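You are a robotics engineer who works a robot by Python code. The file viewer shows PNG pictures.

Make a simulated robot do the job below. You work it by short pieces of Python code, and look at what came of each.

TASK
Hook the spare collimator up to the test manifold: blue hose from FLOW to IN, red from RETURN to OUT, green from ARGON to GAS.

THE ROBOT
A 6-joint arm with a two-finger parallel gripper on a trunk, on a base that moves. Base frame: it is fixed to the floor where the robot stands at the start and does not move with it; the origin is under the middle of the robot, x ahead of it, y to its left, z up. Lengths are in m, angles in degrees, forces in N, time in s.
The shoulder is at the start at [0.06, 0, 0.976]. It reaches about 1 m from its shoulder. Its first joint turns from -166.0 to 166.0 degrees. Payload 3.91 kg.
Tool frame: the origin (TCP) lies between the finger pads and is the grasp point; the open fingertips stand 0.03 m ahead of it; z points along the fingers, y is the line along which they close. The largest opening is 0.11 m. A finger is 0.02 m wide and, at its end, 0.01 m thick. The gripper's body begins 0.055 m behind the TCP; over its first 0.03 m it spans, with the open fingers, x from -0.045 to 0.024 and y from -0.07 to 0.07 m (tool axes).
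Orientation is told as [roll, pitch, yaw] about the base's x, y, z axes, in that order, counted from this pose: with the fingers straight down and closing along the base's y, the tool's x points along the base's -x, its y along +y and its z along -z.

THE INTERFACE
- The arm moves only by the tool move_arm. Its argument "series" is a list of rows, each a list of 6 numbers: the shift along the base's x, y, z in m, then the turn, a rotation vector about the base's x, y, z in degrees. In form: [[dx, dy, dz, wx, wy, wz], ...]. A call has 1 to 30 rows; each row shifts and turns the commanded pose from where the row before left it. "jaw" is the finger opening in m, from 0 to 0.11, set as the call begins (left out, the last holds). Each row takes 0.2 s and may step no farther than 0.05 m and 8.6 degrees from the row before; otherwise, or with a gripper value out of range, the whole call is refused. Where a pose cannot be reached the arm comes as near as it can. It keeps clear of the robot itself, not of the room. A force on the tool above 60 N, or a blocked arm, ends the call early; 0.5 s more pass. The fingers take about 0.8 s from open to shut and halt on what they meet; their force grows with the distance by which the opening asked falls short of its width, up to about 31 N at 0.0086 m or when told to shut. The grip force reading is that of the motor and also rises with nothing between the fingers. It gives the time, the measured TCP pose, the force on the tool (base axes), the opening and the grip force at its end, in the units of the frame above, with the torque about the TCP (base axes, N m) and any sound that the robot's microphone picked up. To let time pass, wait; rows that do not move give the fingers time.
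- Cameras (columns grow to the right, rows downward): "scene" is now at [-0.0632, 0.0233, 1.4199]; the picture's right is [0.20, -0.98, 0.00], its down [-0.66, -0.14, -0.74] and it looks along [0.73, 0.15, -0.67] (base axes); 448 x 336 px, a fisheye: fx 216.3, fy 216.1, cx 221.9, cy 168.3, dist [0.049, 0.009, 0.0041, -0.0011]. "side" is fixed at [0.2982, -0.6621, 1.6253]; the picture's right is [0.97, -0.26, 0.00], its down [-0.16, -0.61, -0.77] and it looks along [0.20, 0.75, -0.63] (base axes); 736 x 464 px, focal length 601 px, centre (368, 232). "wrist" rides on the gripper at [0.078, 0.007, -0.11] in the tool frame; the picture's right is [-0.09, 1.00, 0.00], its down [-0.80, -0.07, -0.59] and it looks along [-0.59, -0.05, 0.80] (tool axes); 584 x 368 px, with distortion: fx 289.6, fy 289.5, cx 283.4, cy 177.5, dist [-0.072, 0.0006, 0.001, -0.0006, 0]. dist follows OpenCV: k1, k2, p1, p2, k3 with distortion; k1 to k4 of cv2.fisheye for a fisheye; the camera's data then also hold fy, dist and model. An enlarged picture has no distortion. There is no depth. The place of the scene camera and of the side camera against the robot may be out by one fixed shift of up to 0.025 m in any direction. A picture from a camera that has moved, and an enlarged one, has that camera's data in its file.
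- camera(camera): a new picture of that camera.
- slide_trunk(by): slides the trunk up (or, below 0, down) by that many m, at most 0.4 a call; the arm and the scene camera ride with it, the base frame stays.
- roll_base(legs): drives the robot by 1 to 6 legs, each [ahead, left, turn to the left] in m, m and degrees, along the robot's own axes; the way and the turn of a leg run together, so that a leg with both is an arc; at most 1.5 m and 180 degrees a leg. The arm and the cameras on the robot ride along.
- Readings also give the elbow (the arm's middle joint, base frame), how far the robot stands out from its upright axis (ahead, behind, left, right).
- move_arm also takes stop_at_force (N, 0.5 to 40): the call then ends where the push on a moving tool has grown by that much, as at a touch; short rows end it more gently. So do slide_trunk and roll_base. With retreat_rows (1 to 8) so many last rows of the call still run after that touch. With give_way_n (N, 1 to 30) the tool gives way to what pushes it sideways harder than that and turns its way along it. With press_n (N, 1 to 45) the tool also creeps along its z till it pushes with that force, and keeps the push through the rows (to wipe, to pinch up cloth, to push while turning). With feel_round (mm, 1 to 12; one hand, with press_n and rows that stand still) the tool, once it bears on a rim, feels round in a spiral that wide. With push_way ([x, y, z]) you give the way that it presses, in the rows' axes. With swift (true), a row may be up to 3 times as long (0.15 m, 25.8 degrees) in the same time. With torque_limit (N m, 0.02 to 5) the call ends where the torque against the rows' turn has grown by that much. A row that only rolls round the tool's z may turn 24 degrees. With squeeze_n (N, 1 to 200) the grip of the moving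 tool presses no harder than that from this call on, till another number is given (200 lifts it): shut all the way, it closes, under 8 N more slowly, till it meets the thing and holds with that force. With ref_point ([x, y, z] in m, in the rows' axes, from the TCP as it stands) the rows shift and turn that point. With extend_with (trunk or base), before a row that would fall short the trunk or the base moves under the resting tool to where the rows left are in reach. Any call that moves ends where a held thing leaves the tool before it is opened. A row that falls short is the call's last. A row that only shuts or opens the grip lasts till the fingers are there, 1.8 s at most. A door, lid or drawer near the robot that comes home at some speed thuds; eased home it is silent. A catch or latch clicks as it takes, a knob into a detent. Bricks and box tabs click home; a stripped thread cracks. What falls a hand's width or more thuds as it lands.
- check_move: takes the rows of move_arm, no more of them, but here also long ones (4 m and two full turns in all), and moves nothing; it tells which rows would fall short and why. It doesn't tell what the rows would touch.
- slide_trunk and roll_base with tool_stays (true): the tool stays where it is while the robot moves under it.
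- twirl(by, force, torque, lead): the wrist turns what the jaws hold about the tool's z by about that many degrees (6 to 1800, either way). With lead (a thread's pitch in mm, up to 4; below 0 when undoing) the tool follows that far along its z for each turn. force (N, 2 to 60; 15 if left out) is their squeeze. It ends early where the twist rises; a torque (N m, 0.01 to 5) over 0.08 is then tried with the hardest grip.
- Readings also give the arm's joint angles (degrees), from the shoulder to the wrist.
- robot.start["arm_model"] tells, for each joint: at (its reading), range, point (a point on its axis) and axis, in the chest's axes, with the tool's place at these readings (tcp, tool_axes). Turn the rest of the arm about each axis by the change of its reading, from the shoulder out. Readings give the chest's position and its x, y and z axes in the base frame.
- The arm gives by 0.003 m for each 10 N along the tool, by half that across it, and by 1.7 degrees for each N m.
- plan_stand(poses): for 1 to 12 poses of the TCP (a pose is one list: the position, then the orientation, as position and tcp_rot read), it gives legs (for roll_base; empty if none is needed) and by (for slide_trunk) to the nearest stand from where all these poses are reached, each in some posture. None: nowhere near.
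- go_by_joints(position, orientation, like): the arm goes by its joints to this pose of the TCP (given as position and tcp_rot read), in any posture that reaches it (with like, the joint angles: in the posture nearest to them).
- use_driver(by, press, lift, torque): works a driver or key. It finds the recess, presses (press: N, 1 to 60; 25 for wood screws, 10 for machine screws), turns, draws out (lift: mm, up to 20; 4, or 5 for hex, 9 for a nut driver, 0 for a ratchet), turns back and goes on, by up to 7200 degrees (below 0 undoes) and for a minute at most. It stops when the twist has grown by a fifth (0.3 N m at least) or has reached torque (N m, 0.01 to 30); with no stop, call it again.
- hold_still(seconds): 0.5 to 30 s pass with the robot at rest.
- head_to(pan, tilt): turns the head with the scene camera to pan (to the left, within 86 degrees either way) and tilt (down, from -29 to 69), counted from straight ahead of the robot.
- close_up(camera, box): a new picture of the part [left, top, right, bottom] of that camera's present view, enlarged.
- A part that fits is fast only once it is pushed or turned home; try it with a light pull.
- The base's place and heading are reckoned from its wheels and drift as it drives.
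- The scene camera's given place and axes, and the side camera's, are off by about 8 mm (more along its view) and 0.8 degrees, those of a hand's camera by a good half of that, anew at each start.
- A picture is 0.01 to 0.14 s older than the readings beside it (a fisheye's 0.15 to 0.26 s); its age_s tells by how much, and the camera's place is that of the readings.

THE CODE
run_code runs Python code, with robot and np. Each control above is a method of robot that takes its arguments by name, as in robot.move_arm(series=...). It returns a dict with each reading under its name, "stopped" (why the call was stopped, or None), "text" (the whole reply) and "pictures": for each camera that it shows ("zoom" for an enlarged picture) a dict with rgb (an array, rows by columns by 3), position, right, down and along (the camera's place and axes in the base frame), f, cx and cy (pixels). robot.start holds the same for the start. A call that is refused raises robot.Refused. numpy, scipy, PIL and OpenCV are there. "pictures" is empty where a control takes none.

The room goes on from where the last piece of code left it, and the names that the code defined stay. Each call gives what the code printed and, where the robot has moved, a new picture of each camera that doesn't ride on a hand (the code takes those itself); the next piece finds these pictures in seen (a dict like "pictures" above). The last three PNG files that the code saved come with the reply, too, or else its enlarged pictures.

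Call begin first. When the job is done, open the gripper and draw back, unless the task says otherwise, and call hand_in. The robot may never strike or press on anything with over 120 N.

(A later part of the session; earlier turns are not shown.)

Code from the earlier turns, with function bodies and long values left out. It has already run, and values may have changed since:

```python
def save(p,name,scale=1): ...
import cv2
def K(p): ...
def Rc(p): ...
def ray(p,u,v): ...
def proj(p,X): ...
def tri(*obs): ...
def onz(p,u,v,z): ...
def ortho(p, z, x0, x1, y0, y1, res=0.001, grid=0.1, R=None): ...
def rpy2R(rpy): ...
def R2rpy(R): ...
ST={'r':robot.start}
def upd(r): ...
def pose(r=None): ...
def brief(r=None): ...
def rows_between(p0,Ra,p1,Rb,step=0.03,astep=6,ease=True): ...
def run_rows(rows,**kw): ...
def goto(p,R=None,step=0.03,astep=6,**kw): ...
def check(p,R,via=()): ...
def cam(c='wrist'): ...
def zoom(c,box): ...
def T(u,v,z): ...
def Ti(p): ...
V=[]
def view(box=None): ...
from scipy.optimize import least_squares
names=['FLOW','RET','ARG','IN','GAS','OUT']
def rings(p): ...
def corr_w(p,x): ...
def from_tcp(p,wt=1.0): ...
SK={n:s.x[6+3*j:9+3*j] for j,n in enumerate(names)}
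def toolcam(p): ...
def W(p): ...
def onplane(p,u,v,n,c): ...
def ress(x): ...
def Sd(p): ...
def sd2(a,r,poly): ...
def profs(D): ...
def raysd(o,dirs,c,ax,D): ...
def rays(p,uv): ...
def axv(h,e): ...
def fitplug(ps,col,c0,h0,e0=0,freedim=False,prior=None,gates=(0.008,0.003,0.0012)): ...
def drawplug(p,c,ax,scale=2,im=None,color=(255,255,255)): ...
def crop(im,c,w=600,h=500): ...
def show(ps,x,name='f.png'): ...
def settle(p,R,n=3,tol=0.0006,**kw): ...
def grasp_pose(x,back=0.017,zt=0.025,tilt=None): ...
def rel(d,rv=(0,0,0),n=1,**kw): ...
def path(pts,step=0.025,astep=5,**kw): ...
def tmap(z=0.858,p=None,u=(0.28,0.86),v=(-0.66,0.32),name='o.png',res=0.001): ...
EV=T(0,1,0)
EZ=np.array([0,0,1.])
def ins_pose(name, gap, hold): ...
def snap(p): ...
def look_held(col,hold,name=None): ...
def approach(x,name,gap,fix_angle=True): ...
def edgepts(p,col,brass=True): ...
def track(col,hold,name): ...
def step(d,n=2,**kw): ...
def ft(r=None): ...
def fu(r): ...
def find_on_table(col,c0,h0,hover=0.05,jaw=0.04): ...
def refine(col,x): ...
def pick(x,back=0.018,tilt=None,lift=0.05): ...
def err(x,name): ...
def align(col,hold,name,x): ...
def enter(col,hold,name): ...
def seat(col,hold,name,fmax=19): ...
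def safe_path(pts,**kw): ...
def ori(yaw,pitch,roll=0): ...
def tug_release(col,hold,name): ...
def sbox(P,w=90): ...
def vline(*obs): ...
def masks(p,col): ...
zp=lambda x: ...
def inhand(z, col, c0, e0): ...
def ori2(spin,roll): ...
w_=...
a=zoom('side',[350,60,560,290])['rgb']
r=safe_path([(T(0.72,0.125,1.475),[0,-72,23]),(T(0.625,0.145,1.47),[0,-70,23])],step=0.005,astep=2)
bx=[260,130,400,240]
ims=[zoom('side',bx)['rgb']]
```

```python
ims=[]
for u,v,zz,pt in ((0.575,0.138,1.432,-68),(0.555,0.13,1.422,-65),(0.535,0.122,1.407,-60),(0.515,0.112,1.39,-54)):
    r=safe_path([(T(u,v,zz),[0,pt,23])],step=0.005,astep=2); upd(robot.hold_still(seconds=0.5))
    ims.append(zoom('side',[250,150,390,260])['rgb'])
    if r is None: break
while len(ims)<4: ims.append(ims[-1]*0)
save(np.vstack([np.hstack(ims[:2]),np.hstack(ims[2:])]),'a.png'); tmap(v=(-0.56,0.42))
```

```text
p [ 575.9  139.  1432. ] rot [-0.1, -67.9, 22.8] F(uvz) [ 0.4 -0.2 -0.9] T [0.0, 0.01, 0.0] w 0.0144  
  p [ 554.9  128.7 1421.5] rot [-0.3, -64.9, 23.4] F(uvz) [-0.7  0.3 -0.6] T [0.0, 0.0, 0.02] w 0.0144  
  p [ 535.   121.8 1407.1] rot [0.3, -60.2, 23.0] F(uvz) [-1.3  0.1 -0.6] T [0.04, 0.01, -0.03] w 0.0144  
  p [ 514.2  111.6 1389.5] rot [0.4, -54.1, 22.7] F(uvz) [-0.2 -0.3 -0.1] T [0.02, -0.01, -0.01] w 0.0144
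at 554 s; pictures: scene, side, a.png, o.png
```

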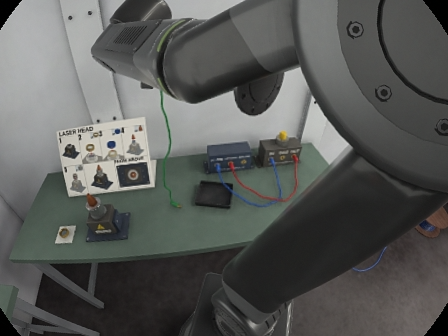

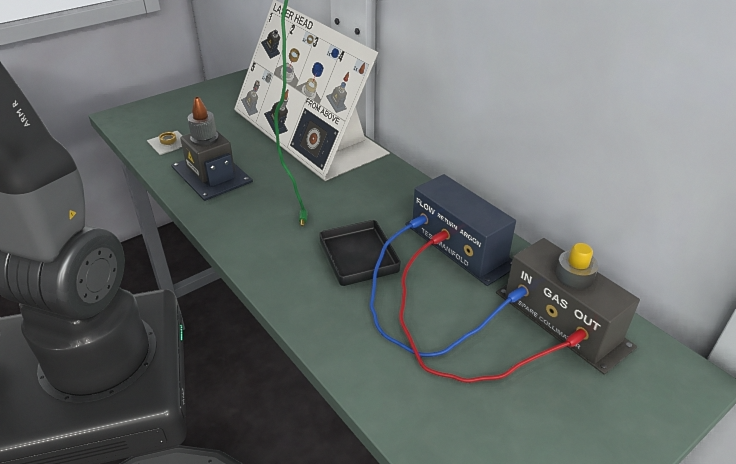

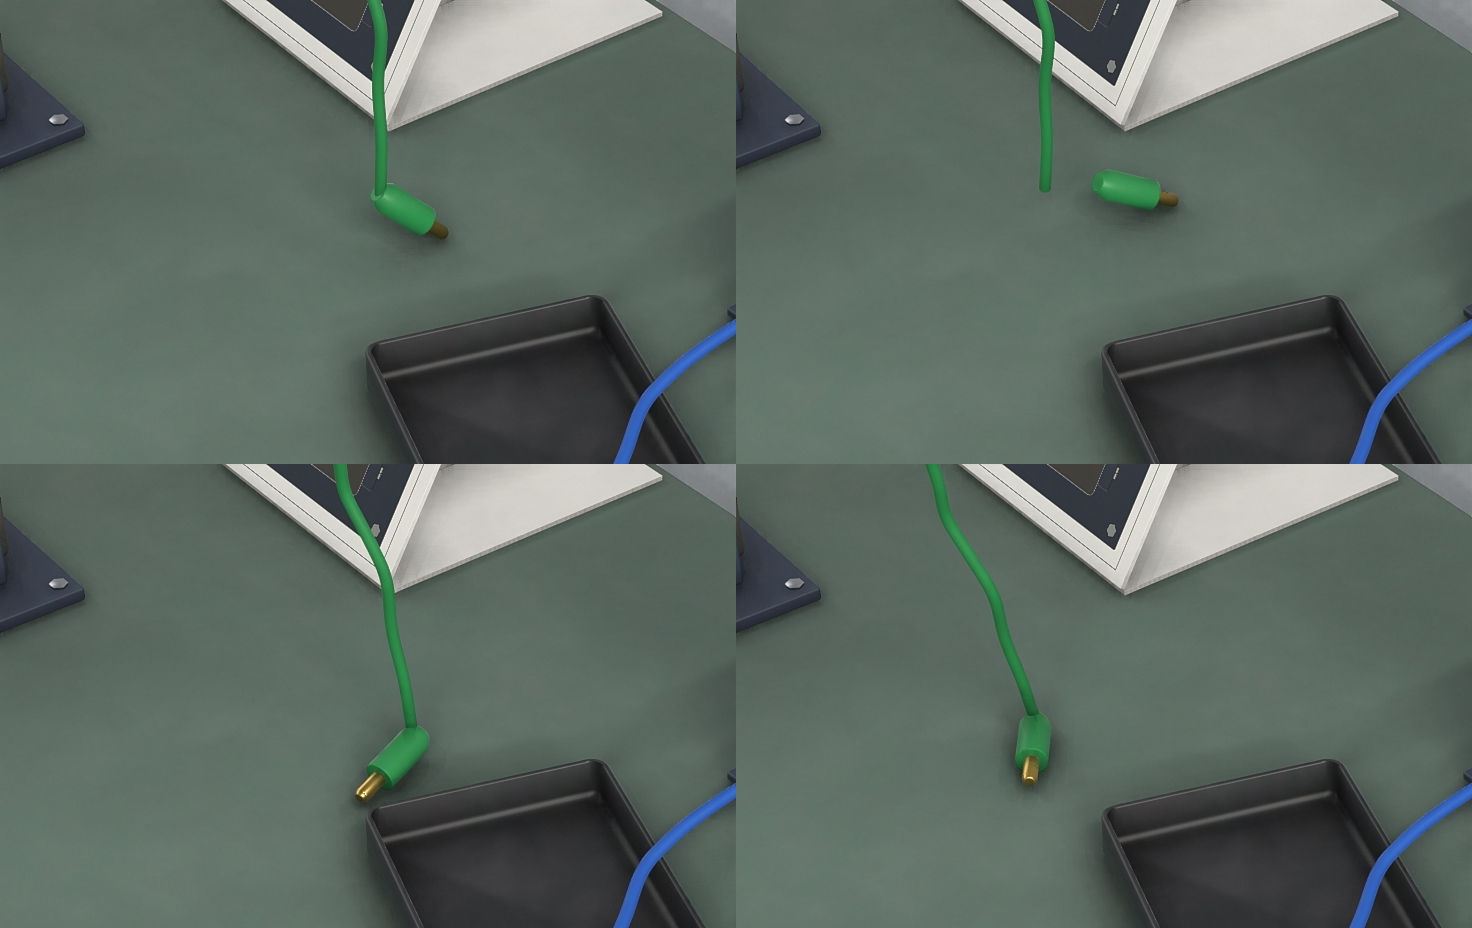

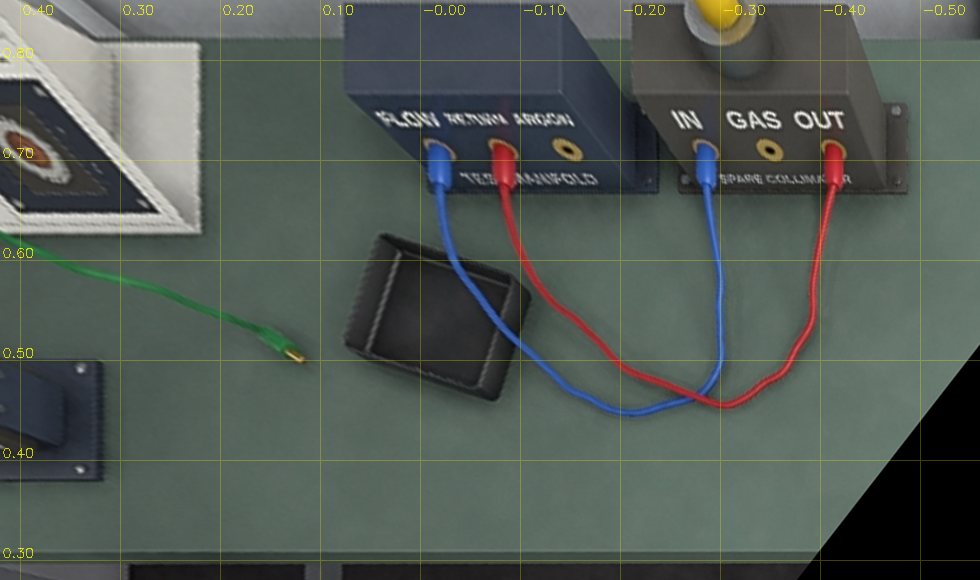

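```python
r=safe_path([(T(0.56,0.13,1.47),[0,-64,23]),(T(0.64,0.145,1.47),[0,-70,23])],step=0.006,astep=2)
upd(robot.hold_still(seconds=6)); ft()
bx=[260,150,400,250]
ims=[zoom('side',bx)['rgb']]
if r is not None:
    for u,zz in ((0.635,1.452),(0.625,1.444),(0.61,1.437)):
        goto(T(u,0.145,zz),[0,-70,23],step=0.003); upd(robot.hold_still(seconds=0.5)); ft()
        ims.append(zoom('side',bx)['rgb'])
    rel(T(-0.02,-0.002,-0.006),n=3)
    rel(T(-0.035,-0.01,-0.055),n=2); upd(robot.hold_still(seconds=1)); ft()
    ims[0]=zoom('side',bx)['rgb']
    save(np.vstack([np.hstack(ims[1:3]),np.hstack([ims[3],ims[0]])]),'a.png'); tmap(v=(-0.56,0.42))
```

```text
p [ 640.5  145.8 1470. ] rot [-0.9, -69.6, 23.6] F(uvz) [-0.2 -0.8 -0.5] T [0.02, -0.01, -0.04] w 0.0144  
  p [ 640.5  146.  1470.1] rot [-0.9, -69.6, 23.6] F(uvz) [ 0.   0.  -0.6] T [-0.03, 0.01, 0.0] w 0.0144  
  p [ 635.5  144.9 1450.3] rot [-0.1, -70.2, 22.8] F(uvz) [-0.2  0.  -0.5] T [0.01, 0.01, 0.02] w 0.0144  
  p [ 625.2  146.  1445.1] rot [0.0, -70.1, 23.4] F(uvz) [-0.1 -0.  -0.7] T [0.01, 0.01, 0.02] w 0.0144  
  p [ 610.8  143.5 1437.2] rot [-0.1, -69.6, 22.7] F(uvz) [0.1 0.3 0. ] T [-0.01, -0.04, 0.01] w 0.0144  
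  p [ 553.2  131.  1376.7] rot [0.0, -69.7, 22.7] F(uvz) [-0.  -0.1 -0.2] T [0.0, -0.01, 0.02] w 0.0144
at 579 s; pictures: scene, side, a.png, o.png
```

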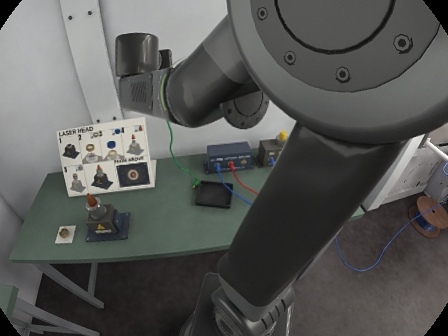

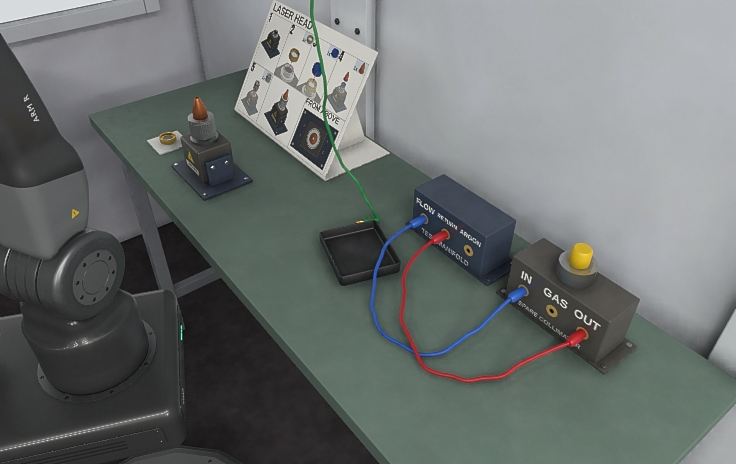

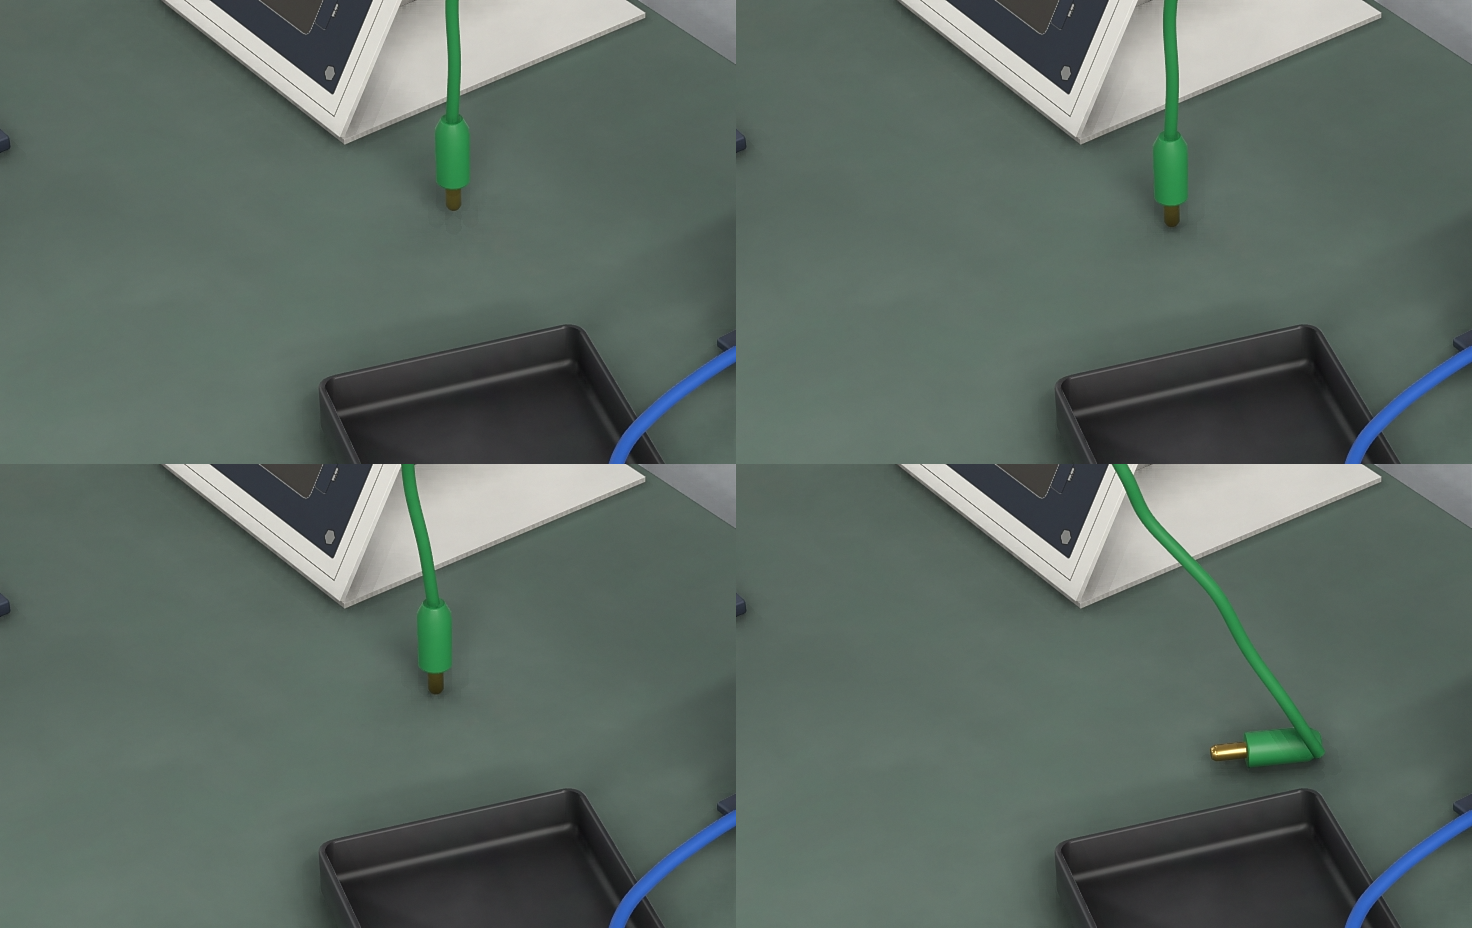

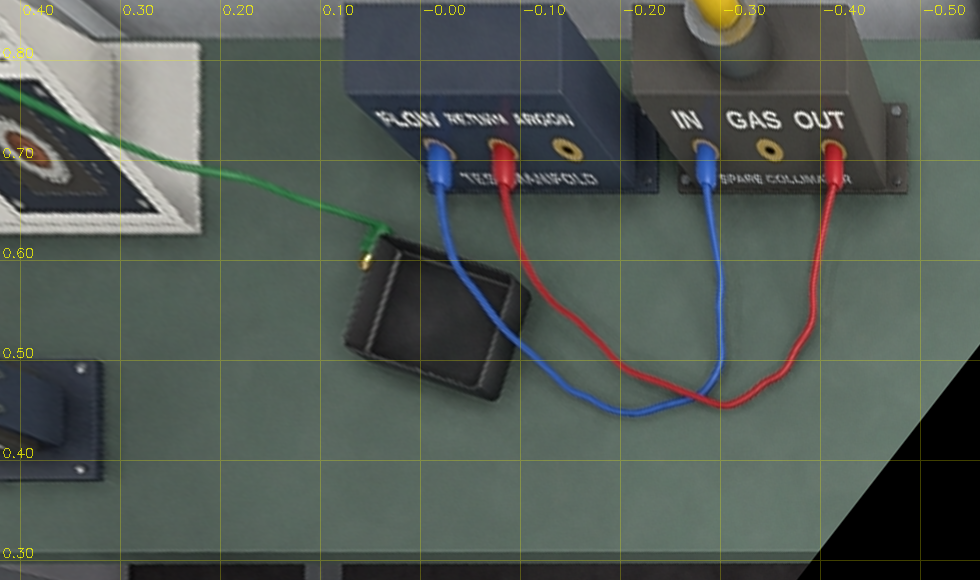

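```python
r=safe_path([(T(0.60,0.10,1.42),[0,-70,23]),(T(0.65,0.11,1.47),[0,-70,23]),(T(0.70,0.135,1.47),[0,-70,23])],step=0.005,astep=2)
upd(robot.hold_still(seconds=6))
bx=[290,130,430,230]; ims=[]
def standing():
    q=Sd(zoom('side',bx)); m,_=masks(q,'green'); m=cv2.morphologyEx(m.astype('u1'),cv2.MORPH_OPEN,cv2.getStructuringElement(cv2.MORPH_ELLIPSE,(19,19)))
    ys,xs=np.nonzero(m); ims.append(cv2.resize(q['rgb'],(490,309)))
    if len(xs)<50: return False
    ev,evec=np.linalg.eigh(np.cov(xs,ys)); ang=np.degrees(np.arctan(evec[0,1]/evec[1,1])); print('   plug px',xs.mean().round(),ys.mean().round(),'angle',round(ang,1),'elong',round(np.sqrt(ev[1]/ev[0]),2))
    return abs(ang)<25
for u,zz in ((0.695,1.452),(0.685,1.444),(0.67,1.436),(0.65,1.429),(0.625,1.422),(0.595,1.414),(0.565,1.407),(0.535,1.398),(0.51,1.39)):
    r=safe_path([(T(u,0.135,zz),[0,-70 if u>0.55 else -63,23])],step=0.004); 
    if r is None: break
    upd(robot.hold_still(seconds=0.5))
    if not standing(): break
if zz>1.40: rel(T(-0.01,0,-0.03),n=1); upd(robot.hold_still(seconds=1)); standing()
ims=ims[-9:]
while len(ims)<9: ims.append(ims[-1]*0)
save(np.vstack([np.hstack(ims[i:i+3]) for i in (0,3,6)]),'a.png'); tmap(v=(-0.56,0.42))
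```

```text
p [ 701.1  136.5 1468.5] rot [0.5, -70.0, 22.7] F(uvz) [0.3 0.6 0. ] T [0.0, 0.02, 0.04] w 0.0144  
  p [ 694.   134.4 1451.5] rot [0.5, -70.1, 22.7] F(uvz) [-0.2  0.2 -1.7] T [0.03, -0.01, 0.01] w 0.0144  
   plug px 427.0 212.0 angle 1.4 elong 1.94
  p [ 685.3  134.1 1444.3] rot [-0.6, -70.0, 23.2] F(uvz) [-0.2 -0.1 -1.4] T [-0.01, 0.03, -0.01] w 0.0144  
   plug px 412.0 234.0 angle 0.5 elong 1.88
  p [ 669.2  134.6 1437.4] rot [-0.6, -70.0, 23.3] F(uvz) [-0.7  0.6  0.3] T [0.01, -0.02, 0.0] w 0.0144  
   plug px 413.0 235.0 angle 0.3 elong 1.88
  p [ 651.1  134.1 1428.6] rot [0.7, -70.0, 22.7] F(uvz) [ 1.  -0.4 -0.9] T [0.04, -0.03, -0.01] w 0.0144  
   plug px 413.0 235.0 angle -0.5 elong 1.86
  p [ 623.4  135.3 1422.2] rot [0.6, -70.1, 22.3] F(uvz) [-0.3 -0.2 -1. ] T [0.02, 0.03, 0.01] w 0.0144  
   plug px 413.0 235.0 angle -0.0 elong 1.9
  p [ 595.1  135.2 1414.1] rot [0.5, -70.0, 23.0] F(uvz) [-0.1  0.6 -0.1] T [-0.01, -0.03, 0.01] w 0.0144  
   plug px 413.0 235.0 angle 0.0 elong 1.91
  p [ 565.9  134.9 1406.7] rot [-1.0, -69.9, 23.8] F(uvz) [-0.4  0.9 -0.8] T [-0.02, -0.02, 0.02] w 0.0144  
   plug px 413.0 235.0 angle -0.2 elong 1.87
  p [ 535.6  136.1 1397.8] rot [-0.3, -63.2, 23.4] F(uvz) [-0.3  0.8 -0.4] T [-0.03, 0.01, -0.03] w 0.0144  
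   plug px 410.0 236.0 angle 5.0 elong 1.89
  p [ 508.1  135.  1389.4] rot [-0.1, -63.2, 23.2] F(uvz) [ 0.4  0.  -0.8] T [-0.03, 0.02, -0.01] w 0.0144
at 619 s; pictures: scene, side, a.png, o.png
```

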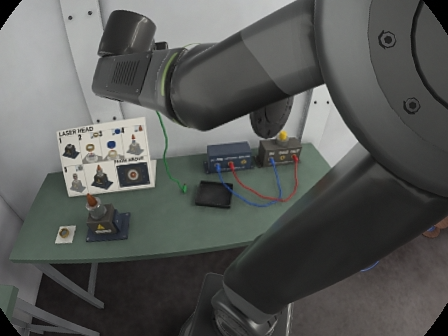

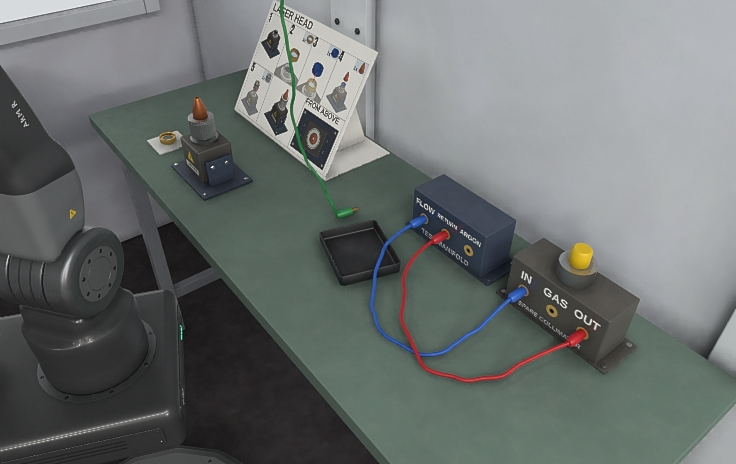

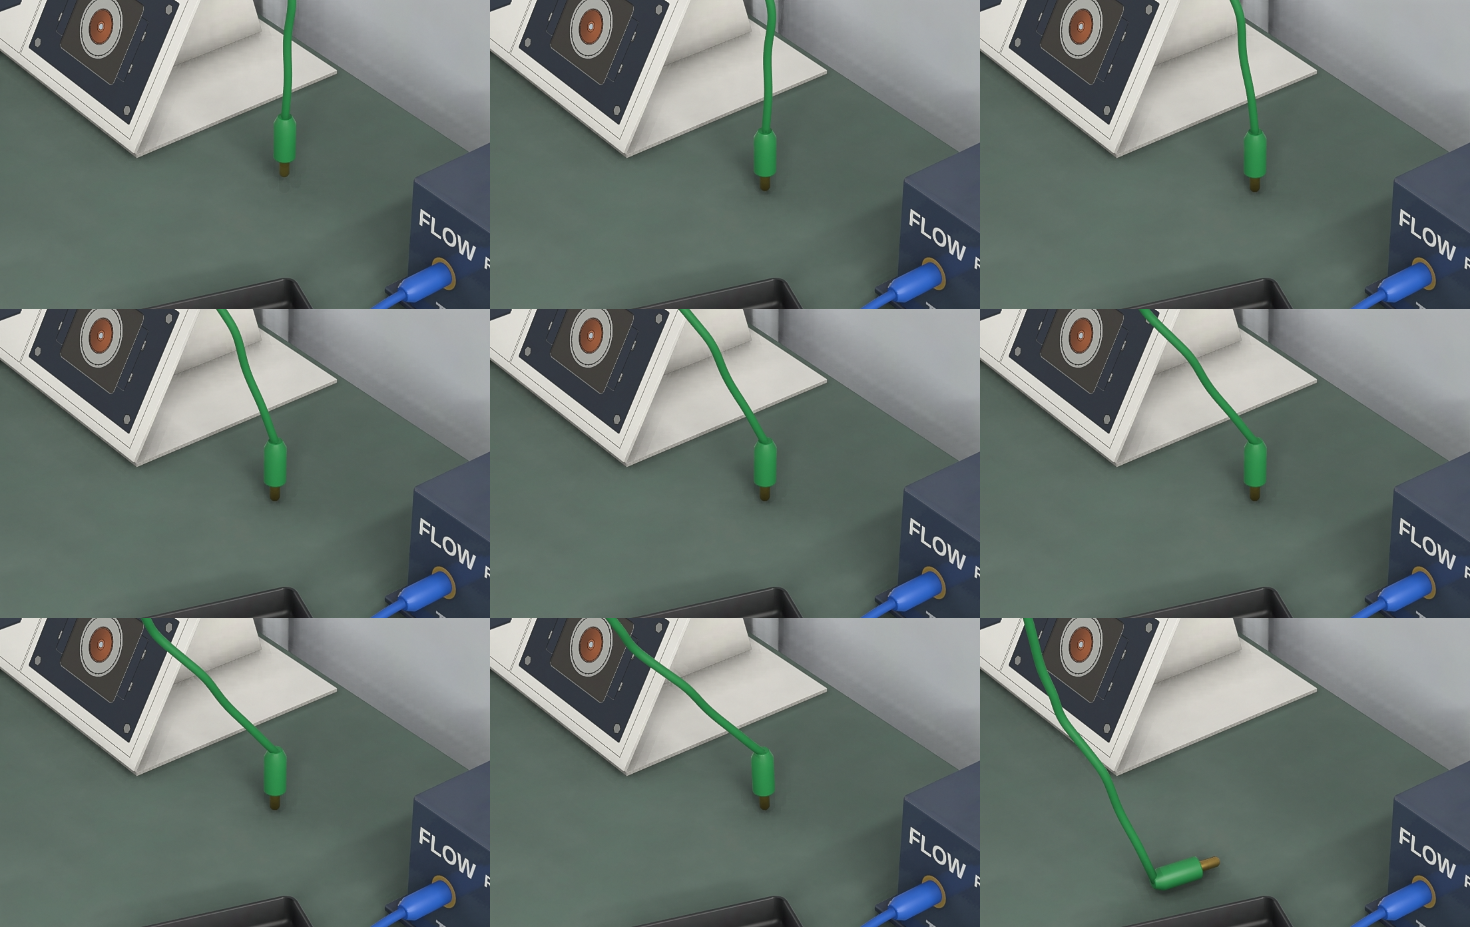

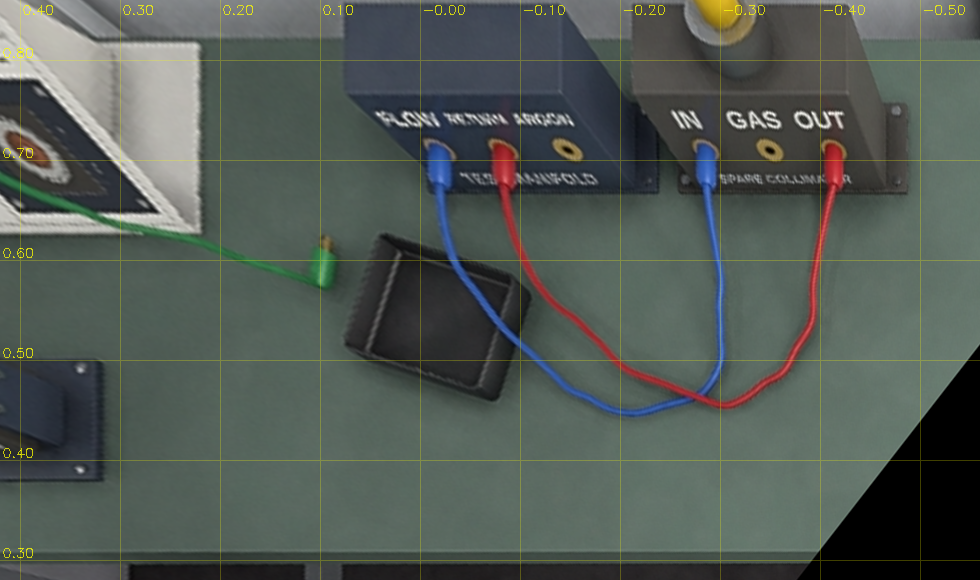

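```python
r=safe_path([(T(0.45,0.12,1.32),[0,-35,8]),(T(0.42,0.06,1.22),[0,-15,-8]),(T(0.42,-0.04,1.13),[0,-3,-15])],step=0.01,astep=3)
upd(robot.hold_still(seconds=0.5)); tmap(v=(-0.56,0.42)); print(ST['r']['joint angles'])
```

```text
p [ 421.   -42.3 1129.2] rot [-0.4, -2.9, -15.1] F(uvz) [-0.2 -1.2 -1.5] T [-0.04, -0.02, -0.01] w 0.0144  
[-31.8, 12.3, 0.0, 102.0, -2.7, 64.0, 48.1]
at 628 s; pictures: scene, side, o.png
```

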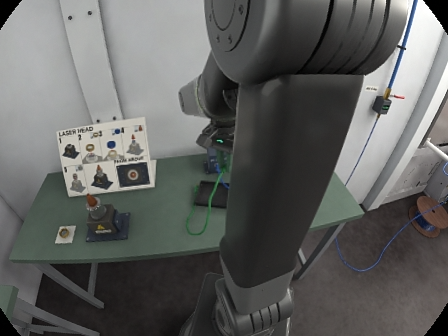

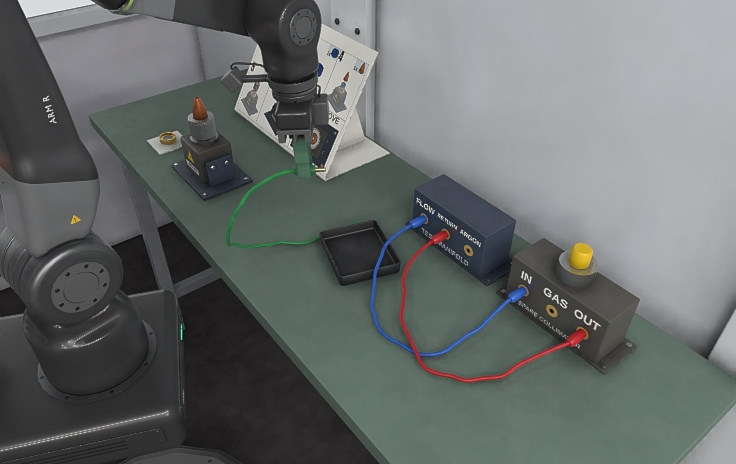

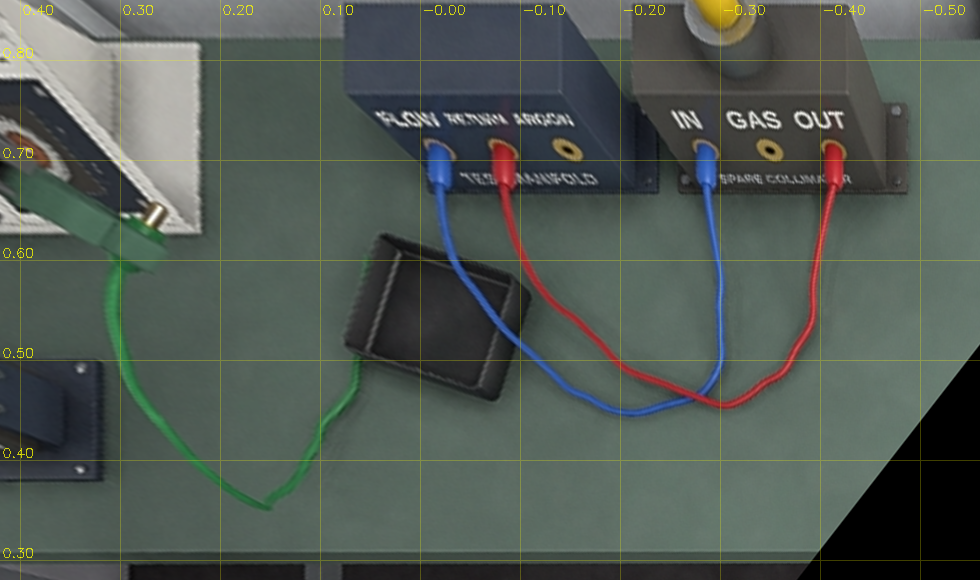

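```python
r=safe_path([(T(0.52,-0.12,1.09),[0,-2,0]),(T(0.59,-0.18,1.0),[0,-1,20])],step=0.01,astep=3)
upd(robot.hold_still(seconds=0.5)); tmap(v=(-0.56,0.42)); print(ST['r']['joint angles'])
save(zoom('scene',[130,130,270,250]),'a.png',2)
```

```text
p [ 590.8 -179.6 1001.8] rot [0.6, -0.7, 19.5] F(uvz) [-0.3 -0.7  0.3] T [0.01, 0.0, -0.02] w 0.0144  
[-13.3, 44.7, 0.0, 76.1, 0.8, 58.4, -6.6]
at 636 s; pictures: scene, side, o.png, a.png
```

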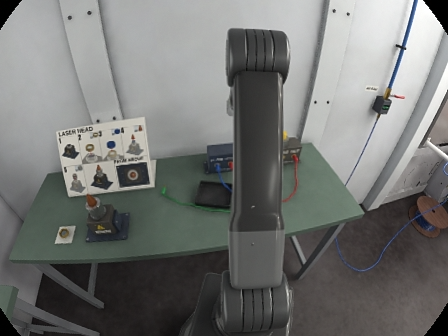

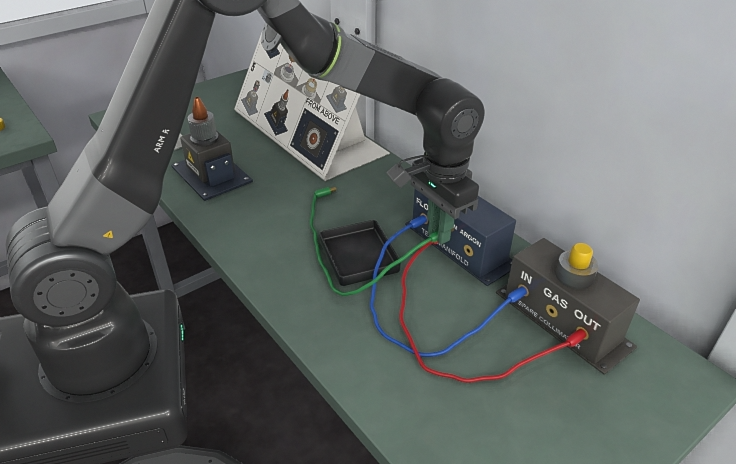

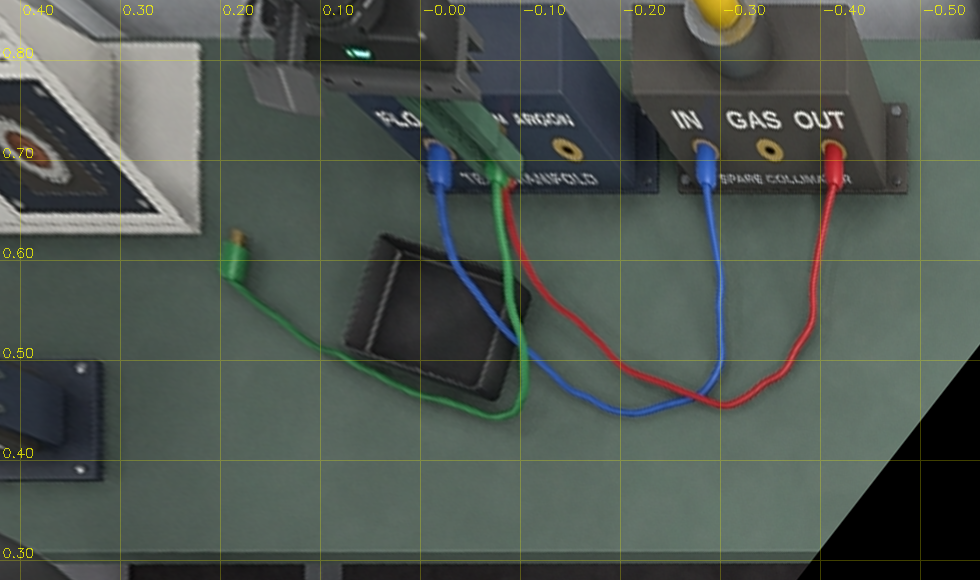

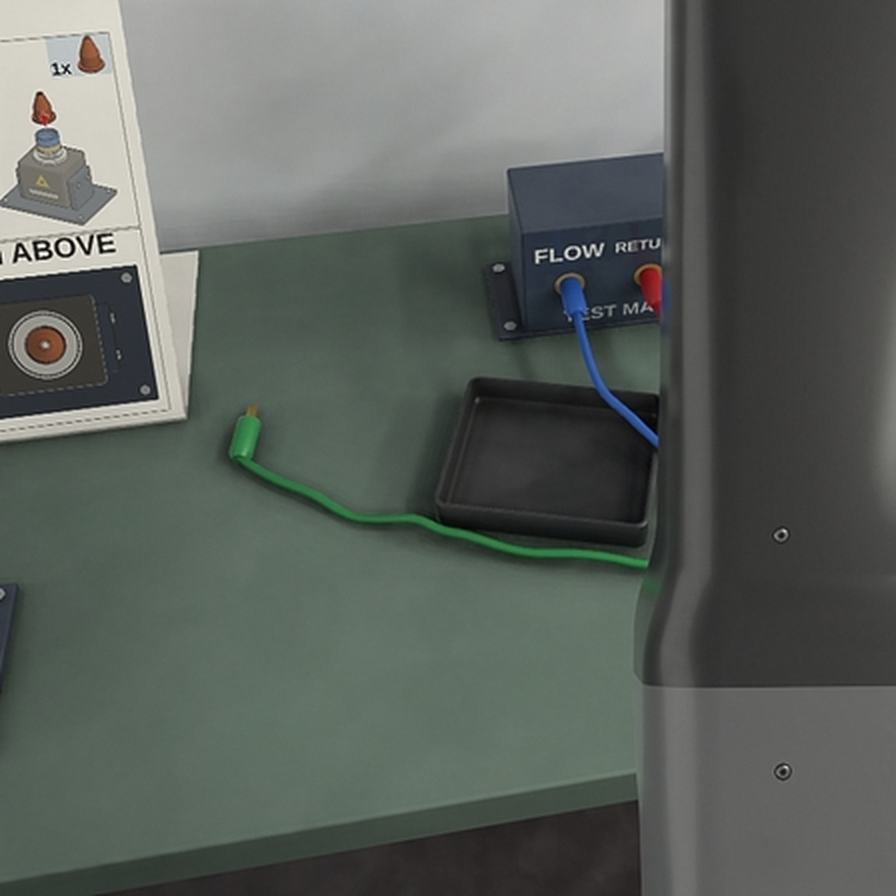

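```python
hold=dict(c=np.array([-0.0188,-0.001,0.0263]),ax=np.array([-1.0,0.0,0.0]))
ip,iR=ins_pose('ARG',0.02,hold); print(Ti(ip))
r=safe_path([(ip+T(-0.005,0,0.02),iR),(ip,iR)],step=0.01,astep=3)
xh,h1,ps=look_held('green',hold,'ARG'); save(ps[0],'a.png'); save(ps[1],'b.png')
```

```text
[ 0.6169 -0.1797  0.927 ]
  p [ 615.3 -177.4  927.3] rot [-0.3, -0.1, 23.1] F(uvz) [-0.1  0.1 -1.2] T [0.0, -0.01, -0.01] w 0.0144  
snap None [-0.2  0.3  0.2]
fit n [198, 66] rms mm 0.32 c [0.6529 0.0841 0.9022] T [ 0.6336 -0.1784  0.9022] head 23.3 elev -1.5 
in tool {'c': array([-0.018 , -0.0012,  0.0253]), 'ax': array([-0.9996,  0.0037,  0.0291])}
tip - socket (u,v,z) mm [-22.1272   2.3786   1.0707]
at 639 s; pictures: scene, side, f.png, a.png, b.png
```

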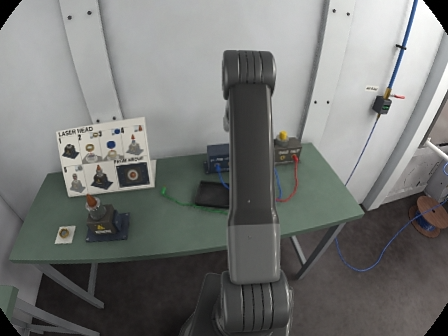

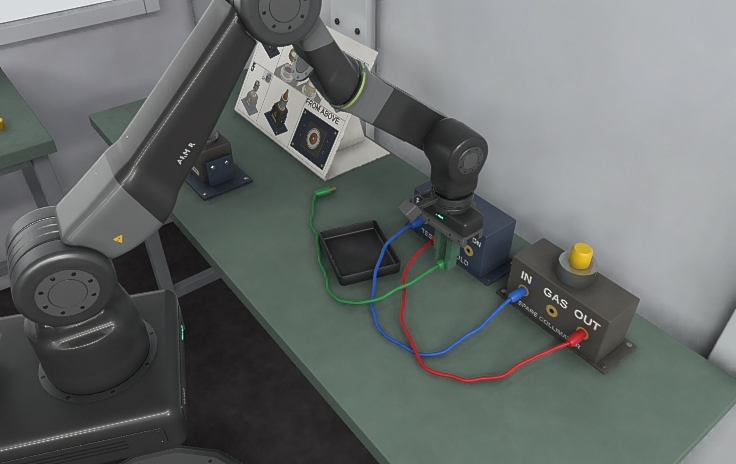

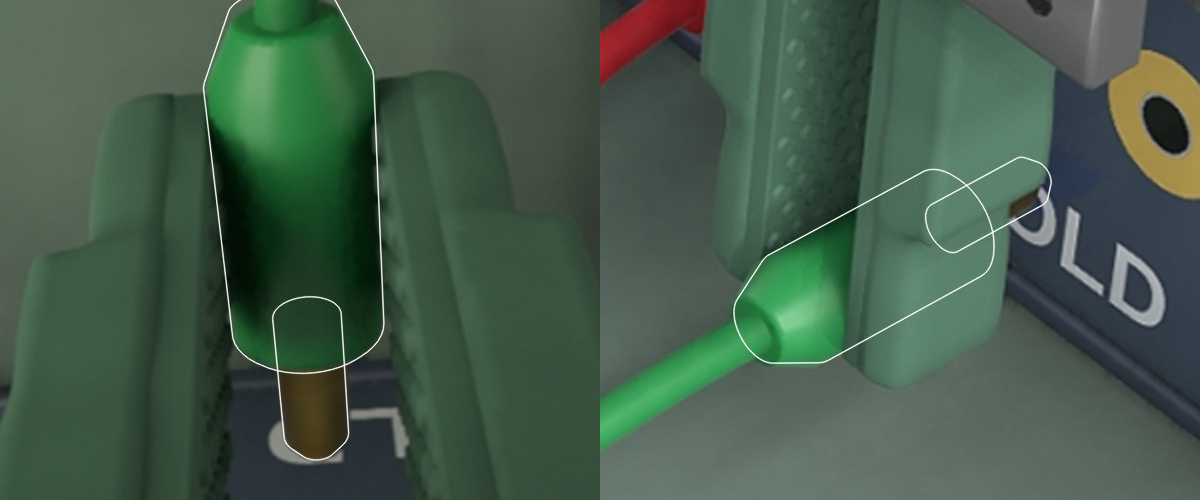

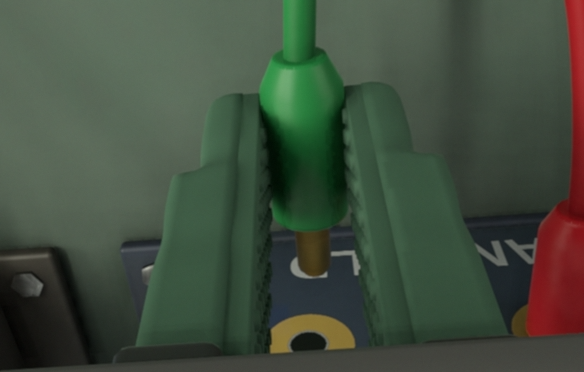

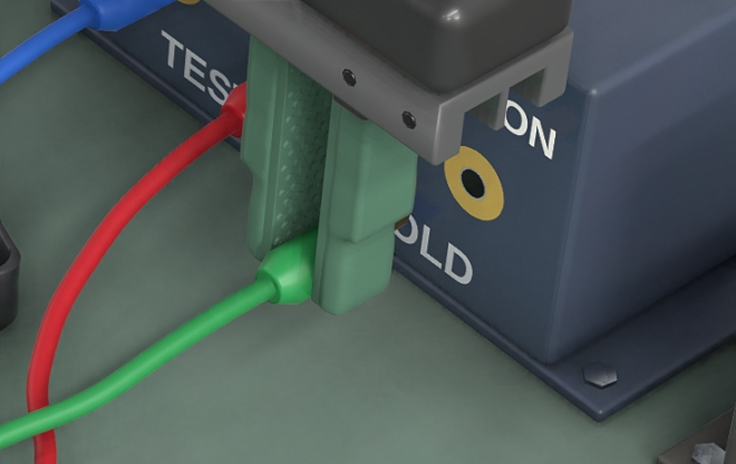

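```python
def ring_arc(p,name,rad=None):
    im=cv2.GaussianBlur(p['rgb'].astype('f4'),(0,0),0.7); s_=im[...,0]-im[...,2]
    o=np.array(p['position']); C=SK[name]; pts=[]
    for th in np.radians(np.arange(0,360,5)):
        rr=np.linspace(0.007,0.015,81); P=C+rr[:,None]*(np.cos(th)*EV+np.sin(th)*EZ); uv=proj(p,P).astype('f4')
        if uv.min()<1 or uv[:,0].max()>im.shape[1]-2 or uv[:,1].max()>im.shape[0]-2: continue
        val=cv2.remap(s_,uv[:,0][None],uv[:,1][None],cv2.INTER_LINEAR)[0]; col=cv2.remap(im,uv[:,0][None],uv[:,1][None],cv2.INTER_LINEAR)[0]
        hi,lo=val[:6].mean(),val[-8:].mean(); oc=col[-8:].mean(0)
        if hi<45 or lo>22 or oc[1]>max(oc[0],oc[2])+6 or oc.max()>130: continue
        k=np.argmax(val<(hi+lo)/2); pts.append(rr[k]*np.array([np.cos(th),np.sin(th)]))
    pts=np.array(pts)
    if len(pts)<12: return None
    f=lambda x:(np.linalg.norm(pts-x[:2],axis=1)-(x[2] if rad is None else rad))*1000
    s=least_squares(f,[0,0,0.011],loss='cauchy',f_scale=0.15,x_scale=0.001); return s.x,len(pts),np.median(abs(s.fun))
print([ring_arc(W(V[9][1]),n) for n in names[:3]],[ring_arc(W(V[5][1]),n) for n in names[3:]])
RAD=np.mean([ring_arc(W(V[9][1]),n)[0][2] for n in names[:3]])
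_snap=snap
TARGET={'n':None}
def snap(p):
    q,e=_snap(p)
    if e is None and TARGET['n'] and np.linalg.norm(np.array(p['position'])-SK[TARGET['n']])<0.35:
        q=dict(p); tot=np.zeros(3); a=None
        for i in range(2):
            a=ring_arc(q,TARGET['n'],RAD)
            if a is None: break
            dlt=-(a[0][0]*EV+a[0][1]*EZ); d=SK[TARGET['n']]-q['position']; d/=np.linalg.norm(d); dlt-=d*(d@dlt)
            q['position']=q['position']+dlt; tot+=dlt
        if a is not None: e=('arc',np.round(tot*1000,1),a[1],round(a[2],2))
    return q,e
TARGET['n']='ARG'
hold=dict(c=np.array([-0.018,-0.0012,0.0251]),ax=np.array([-0.9999,0.0037,0.014]))
xh=align('green',hold,'ARG',xh)
```

```text
[(array([ 0.0007, -0.0002,  0.0113]), 72, np.float64(0.031822628319802364)), (array([ 0.0007, -0.0001,  0.0113]), 72, np.float64(0.02601597126133861)), (array([0.0007, 0.    , 0.0113]), 72, np.float64(0.024940270584227105))] [(array([-0.0005, -0.0007,  0.0113]), 72, np.float64(0.028087102209661298)), (array([-0.0006, -0.0006,  0.0113]), 72, np.float64(0.026839421149802388)), (array([-0.0006, -0.0008,  0.0113]), 72, np.float64(0.028517174092368598))]
snap ('arc', array([-0.9,  0.1, -0.6]), 31, np.float64(0.06)) None lam 0.5 n 46 head 0.2 elev -0.7 tip - socket mm [-6.   0.2 -2. ]
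snap ('arc', array([-0.3,  0.1, -0.2]), 29, np.float64(0.09)) None lam -0.9 n 46 head 0.2 elev -0.7 tip - socket mm [-4.5 -0.4 -0. ]
at 642 s; pictures: scene, side, f.png
```

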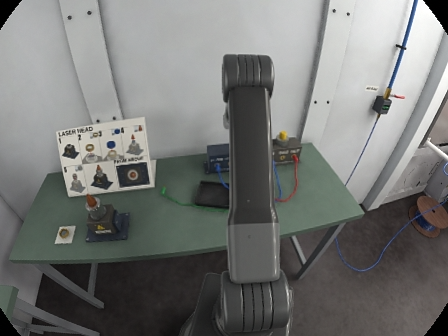

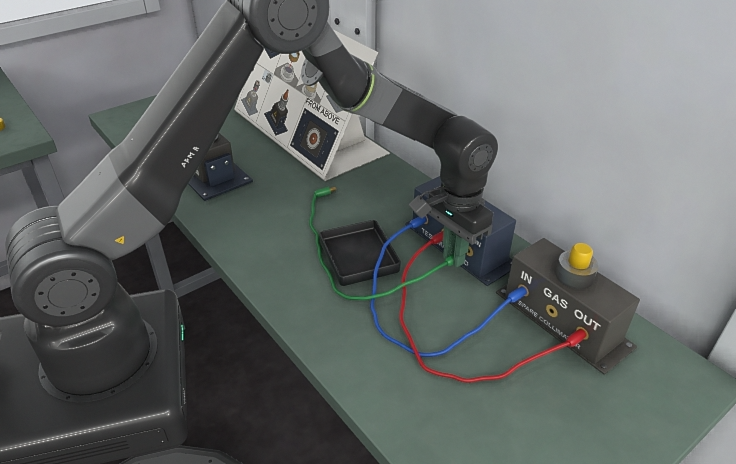

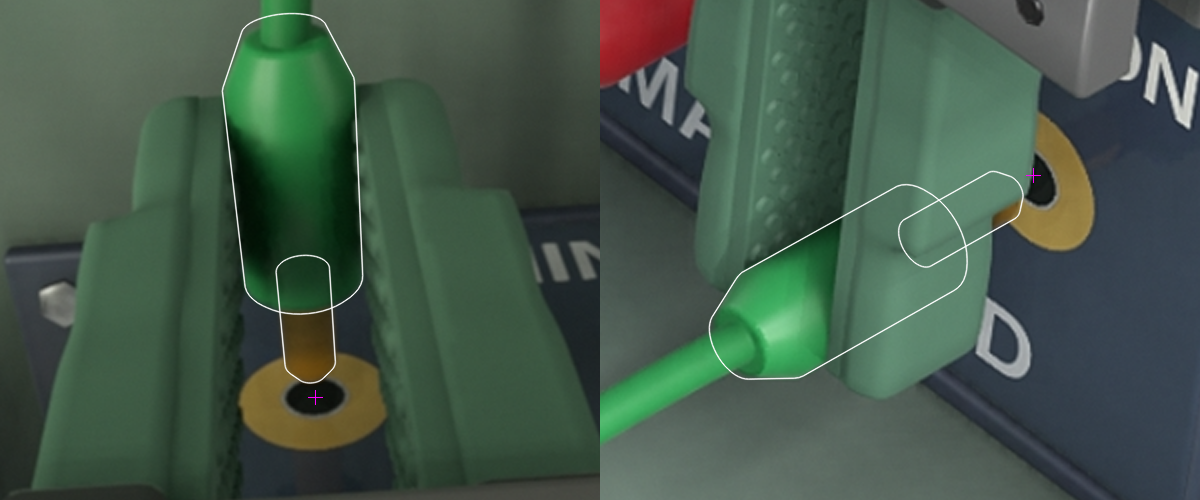

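```python
step((0.002,0.0002,0.0002),stop_at_force=7); xh,ps=track('green',hold,'ARG')
e=err(xh,'ARG')
if abs(e[1])<0.001 and abs(e[2])<0.001:
    xh=enter('green',hold,'ARG')
    if err(xh,'ARG')[0]>0.002 and not ST['r']['stopped']: xh,ok=seat('green',hold,'ARG')
```

```text
p [ 637.5 -180.9  927.1] rot [-0.3, -0.1, 23.1] F(uvz) [-0.1  0.1 -0.4] T [-0.01, 0.02, 0.01] w 0.0144  
snap ('arc', array([-1.6,  0.7, -0.9]), 28, np.float64(0.1)) None lam -0.4 n 46 head 0.2 elev -0.7 tip - socket mm [-1.6  0.2  0.4]
  p [ 638.7 -180.   928.1] rot [-0.3, -0.1, 23.1] F(uvz) [-0.3  0.3 -0. ] T [-0.01, 0.01, -0.02] w 0.0144  
  p [ 640.7 -179.6  925.9] rot [-0.3, -0.1, 23.1] F(uvz) [ 0.2 -0.2 -0.3] T [-0.02, -0.05, -0.02] w 0.0144  
  p [ 643.  -180.4  925.8] rot [-0.3, -0.2, 23.1] F(uvz) [-0.6 -0.2  0.3] T [-0.02, -0.04, -0.01] w 0.0144  
  p [ 644.5 -179.3  925.7] rot [-0.3, 0.0, 23.1] F(uvz) [-2.2  0.5 -0.8] T [-0.03, 0.04, 0.0] w 0.0144  
snap None None lam -0.0 n 44 head 0.2 elev -0.8 tip - socket mm [ 6.8 -0.1 -0.7]
  p [ 645.9 -179.1  926.1] rot [-0.5, -0.1, 23.0] F(uvz) [-3.4 -1.6  1.6] T [-0.04, 0.0, -0.07] w 0.0144  
  p [ 648.4 -179.   926.3] rot [-0.4, -0.1, 23.1] F(uvz) [-3.2 -0.3  2.3] T [-0.02, -0.04, -0.01] w 0.0144  
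  p [ 648.1 -180.3  925.5] rot [-0.4, 0.0, 23.1] F(uvz) [-3.6  0.2  0.5] T [-0.02, 0.07, -0.02] w 0.0144  
  p [ 650.6 -179.2  926.1] rot [-0.4, 0.1, 23.0] F(uvz) [-6.6 -0.7  0.9] T [-0.06, 0.09, -0.06] w 0.0144  
  p [ 650.4 -179.5  926.7] rot [-0.3, 0.3, 23.0] F(uvz) [-8.6  1.   1.3] T [-0.07, 0.2, 0.06] w 0.0144  
  p [ 650.9 -179.4  926.7] rot [-0.3, 0.5, 23.0] F(uvz) [-11.    0.2   1.3] T [-0.11, 0.24, 0.0] w 0.0144  
  p [ 654.9 -179.8  925.4] rot [-0.3, 0.5, 22.9] F(uvz) [-10.3  -1.8   1.1] T [-0.12, 0.17, -0.06] w 0.0144  {'heard': 'snap'}
  p [ 656.1 -179.6  925.2] rot [-0.3, 0.8, 23.0] F(uvz) [-15.   -0.1  -0.6] T [-0.14, 0.24, 0.0] w 0.0144  
snap heard: True
snap None None lam -0.2 n 44 head 0.1 elev -1.6 tip - socket mm [18.  -0.1 -0.9]
at 658 s; pictures: scene, side, f.png
```

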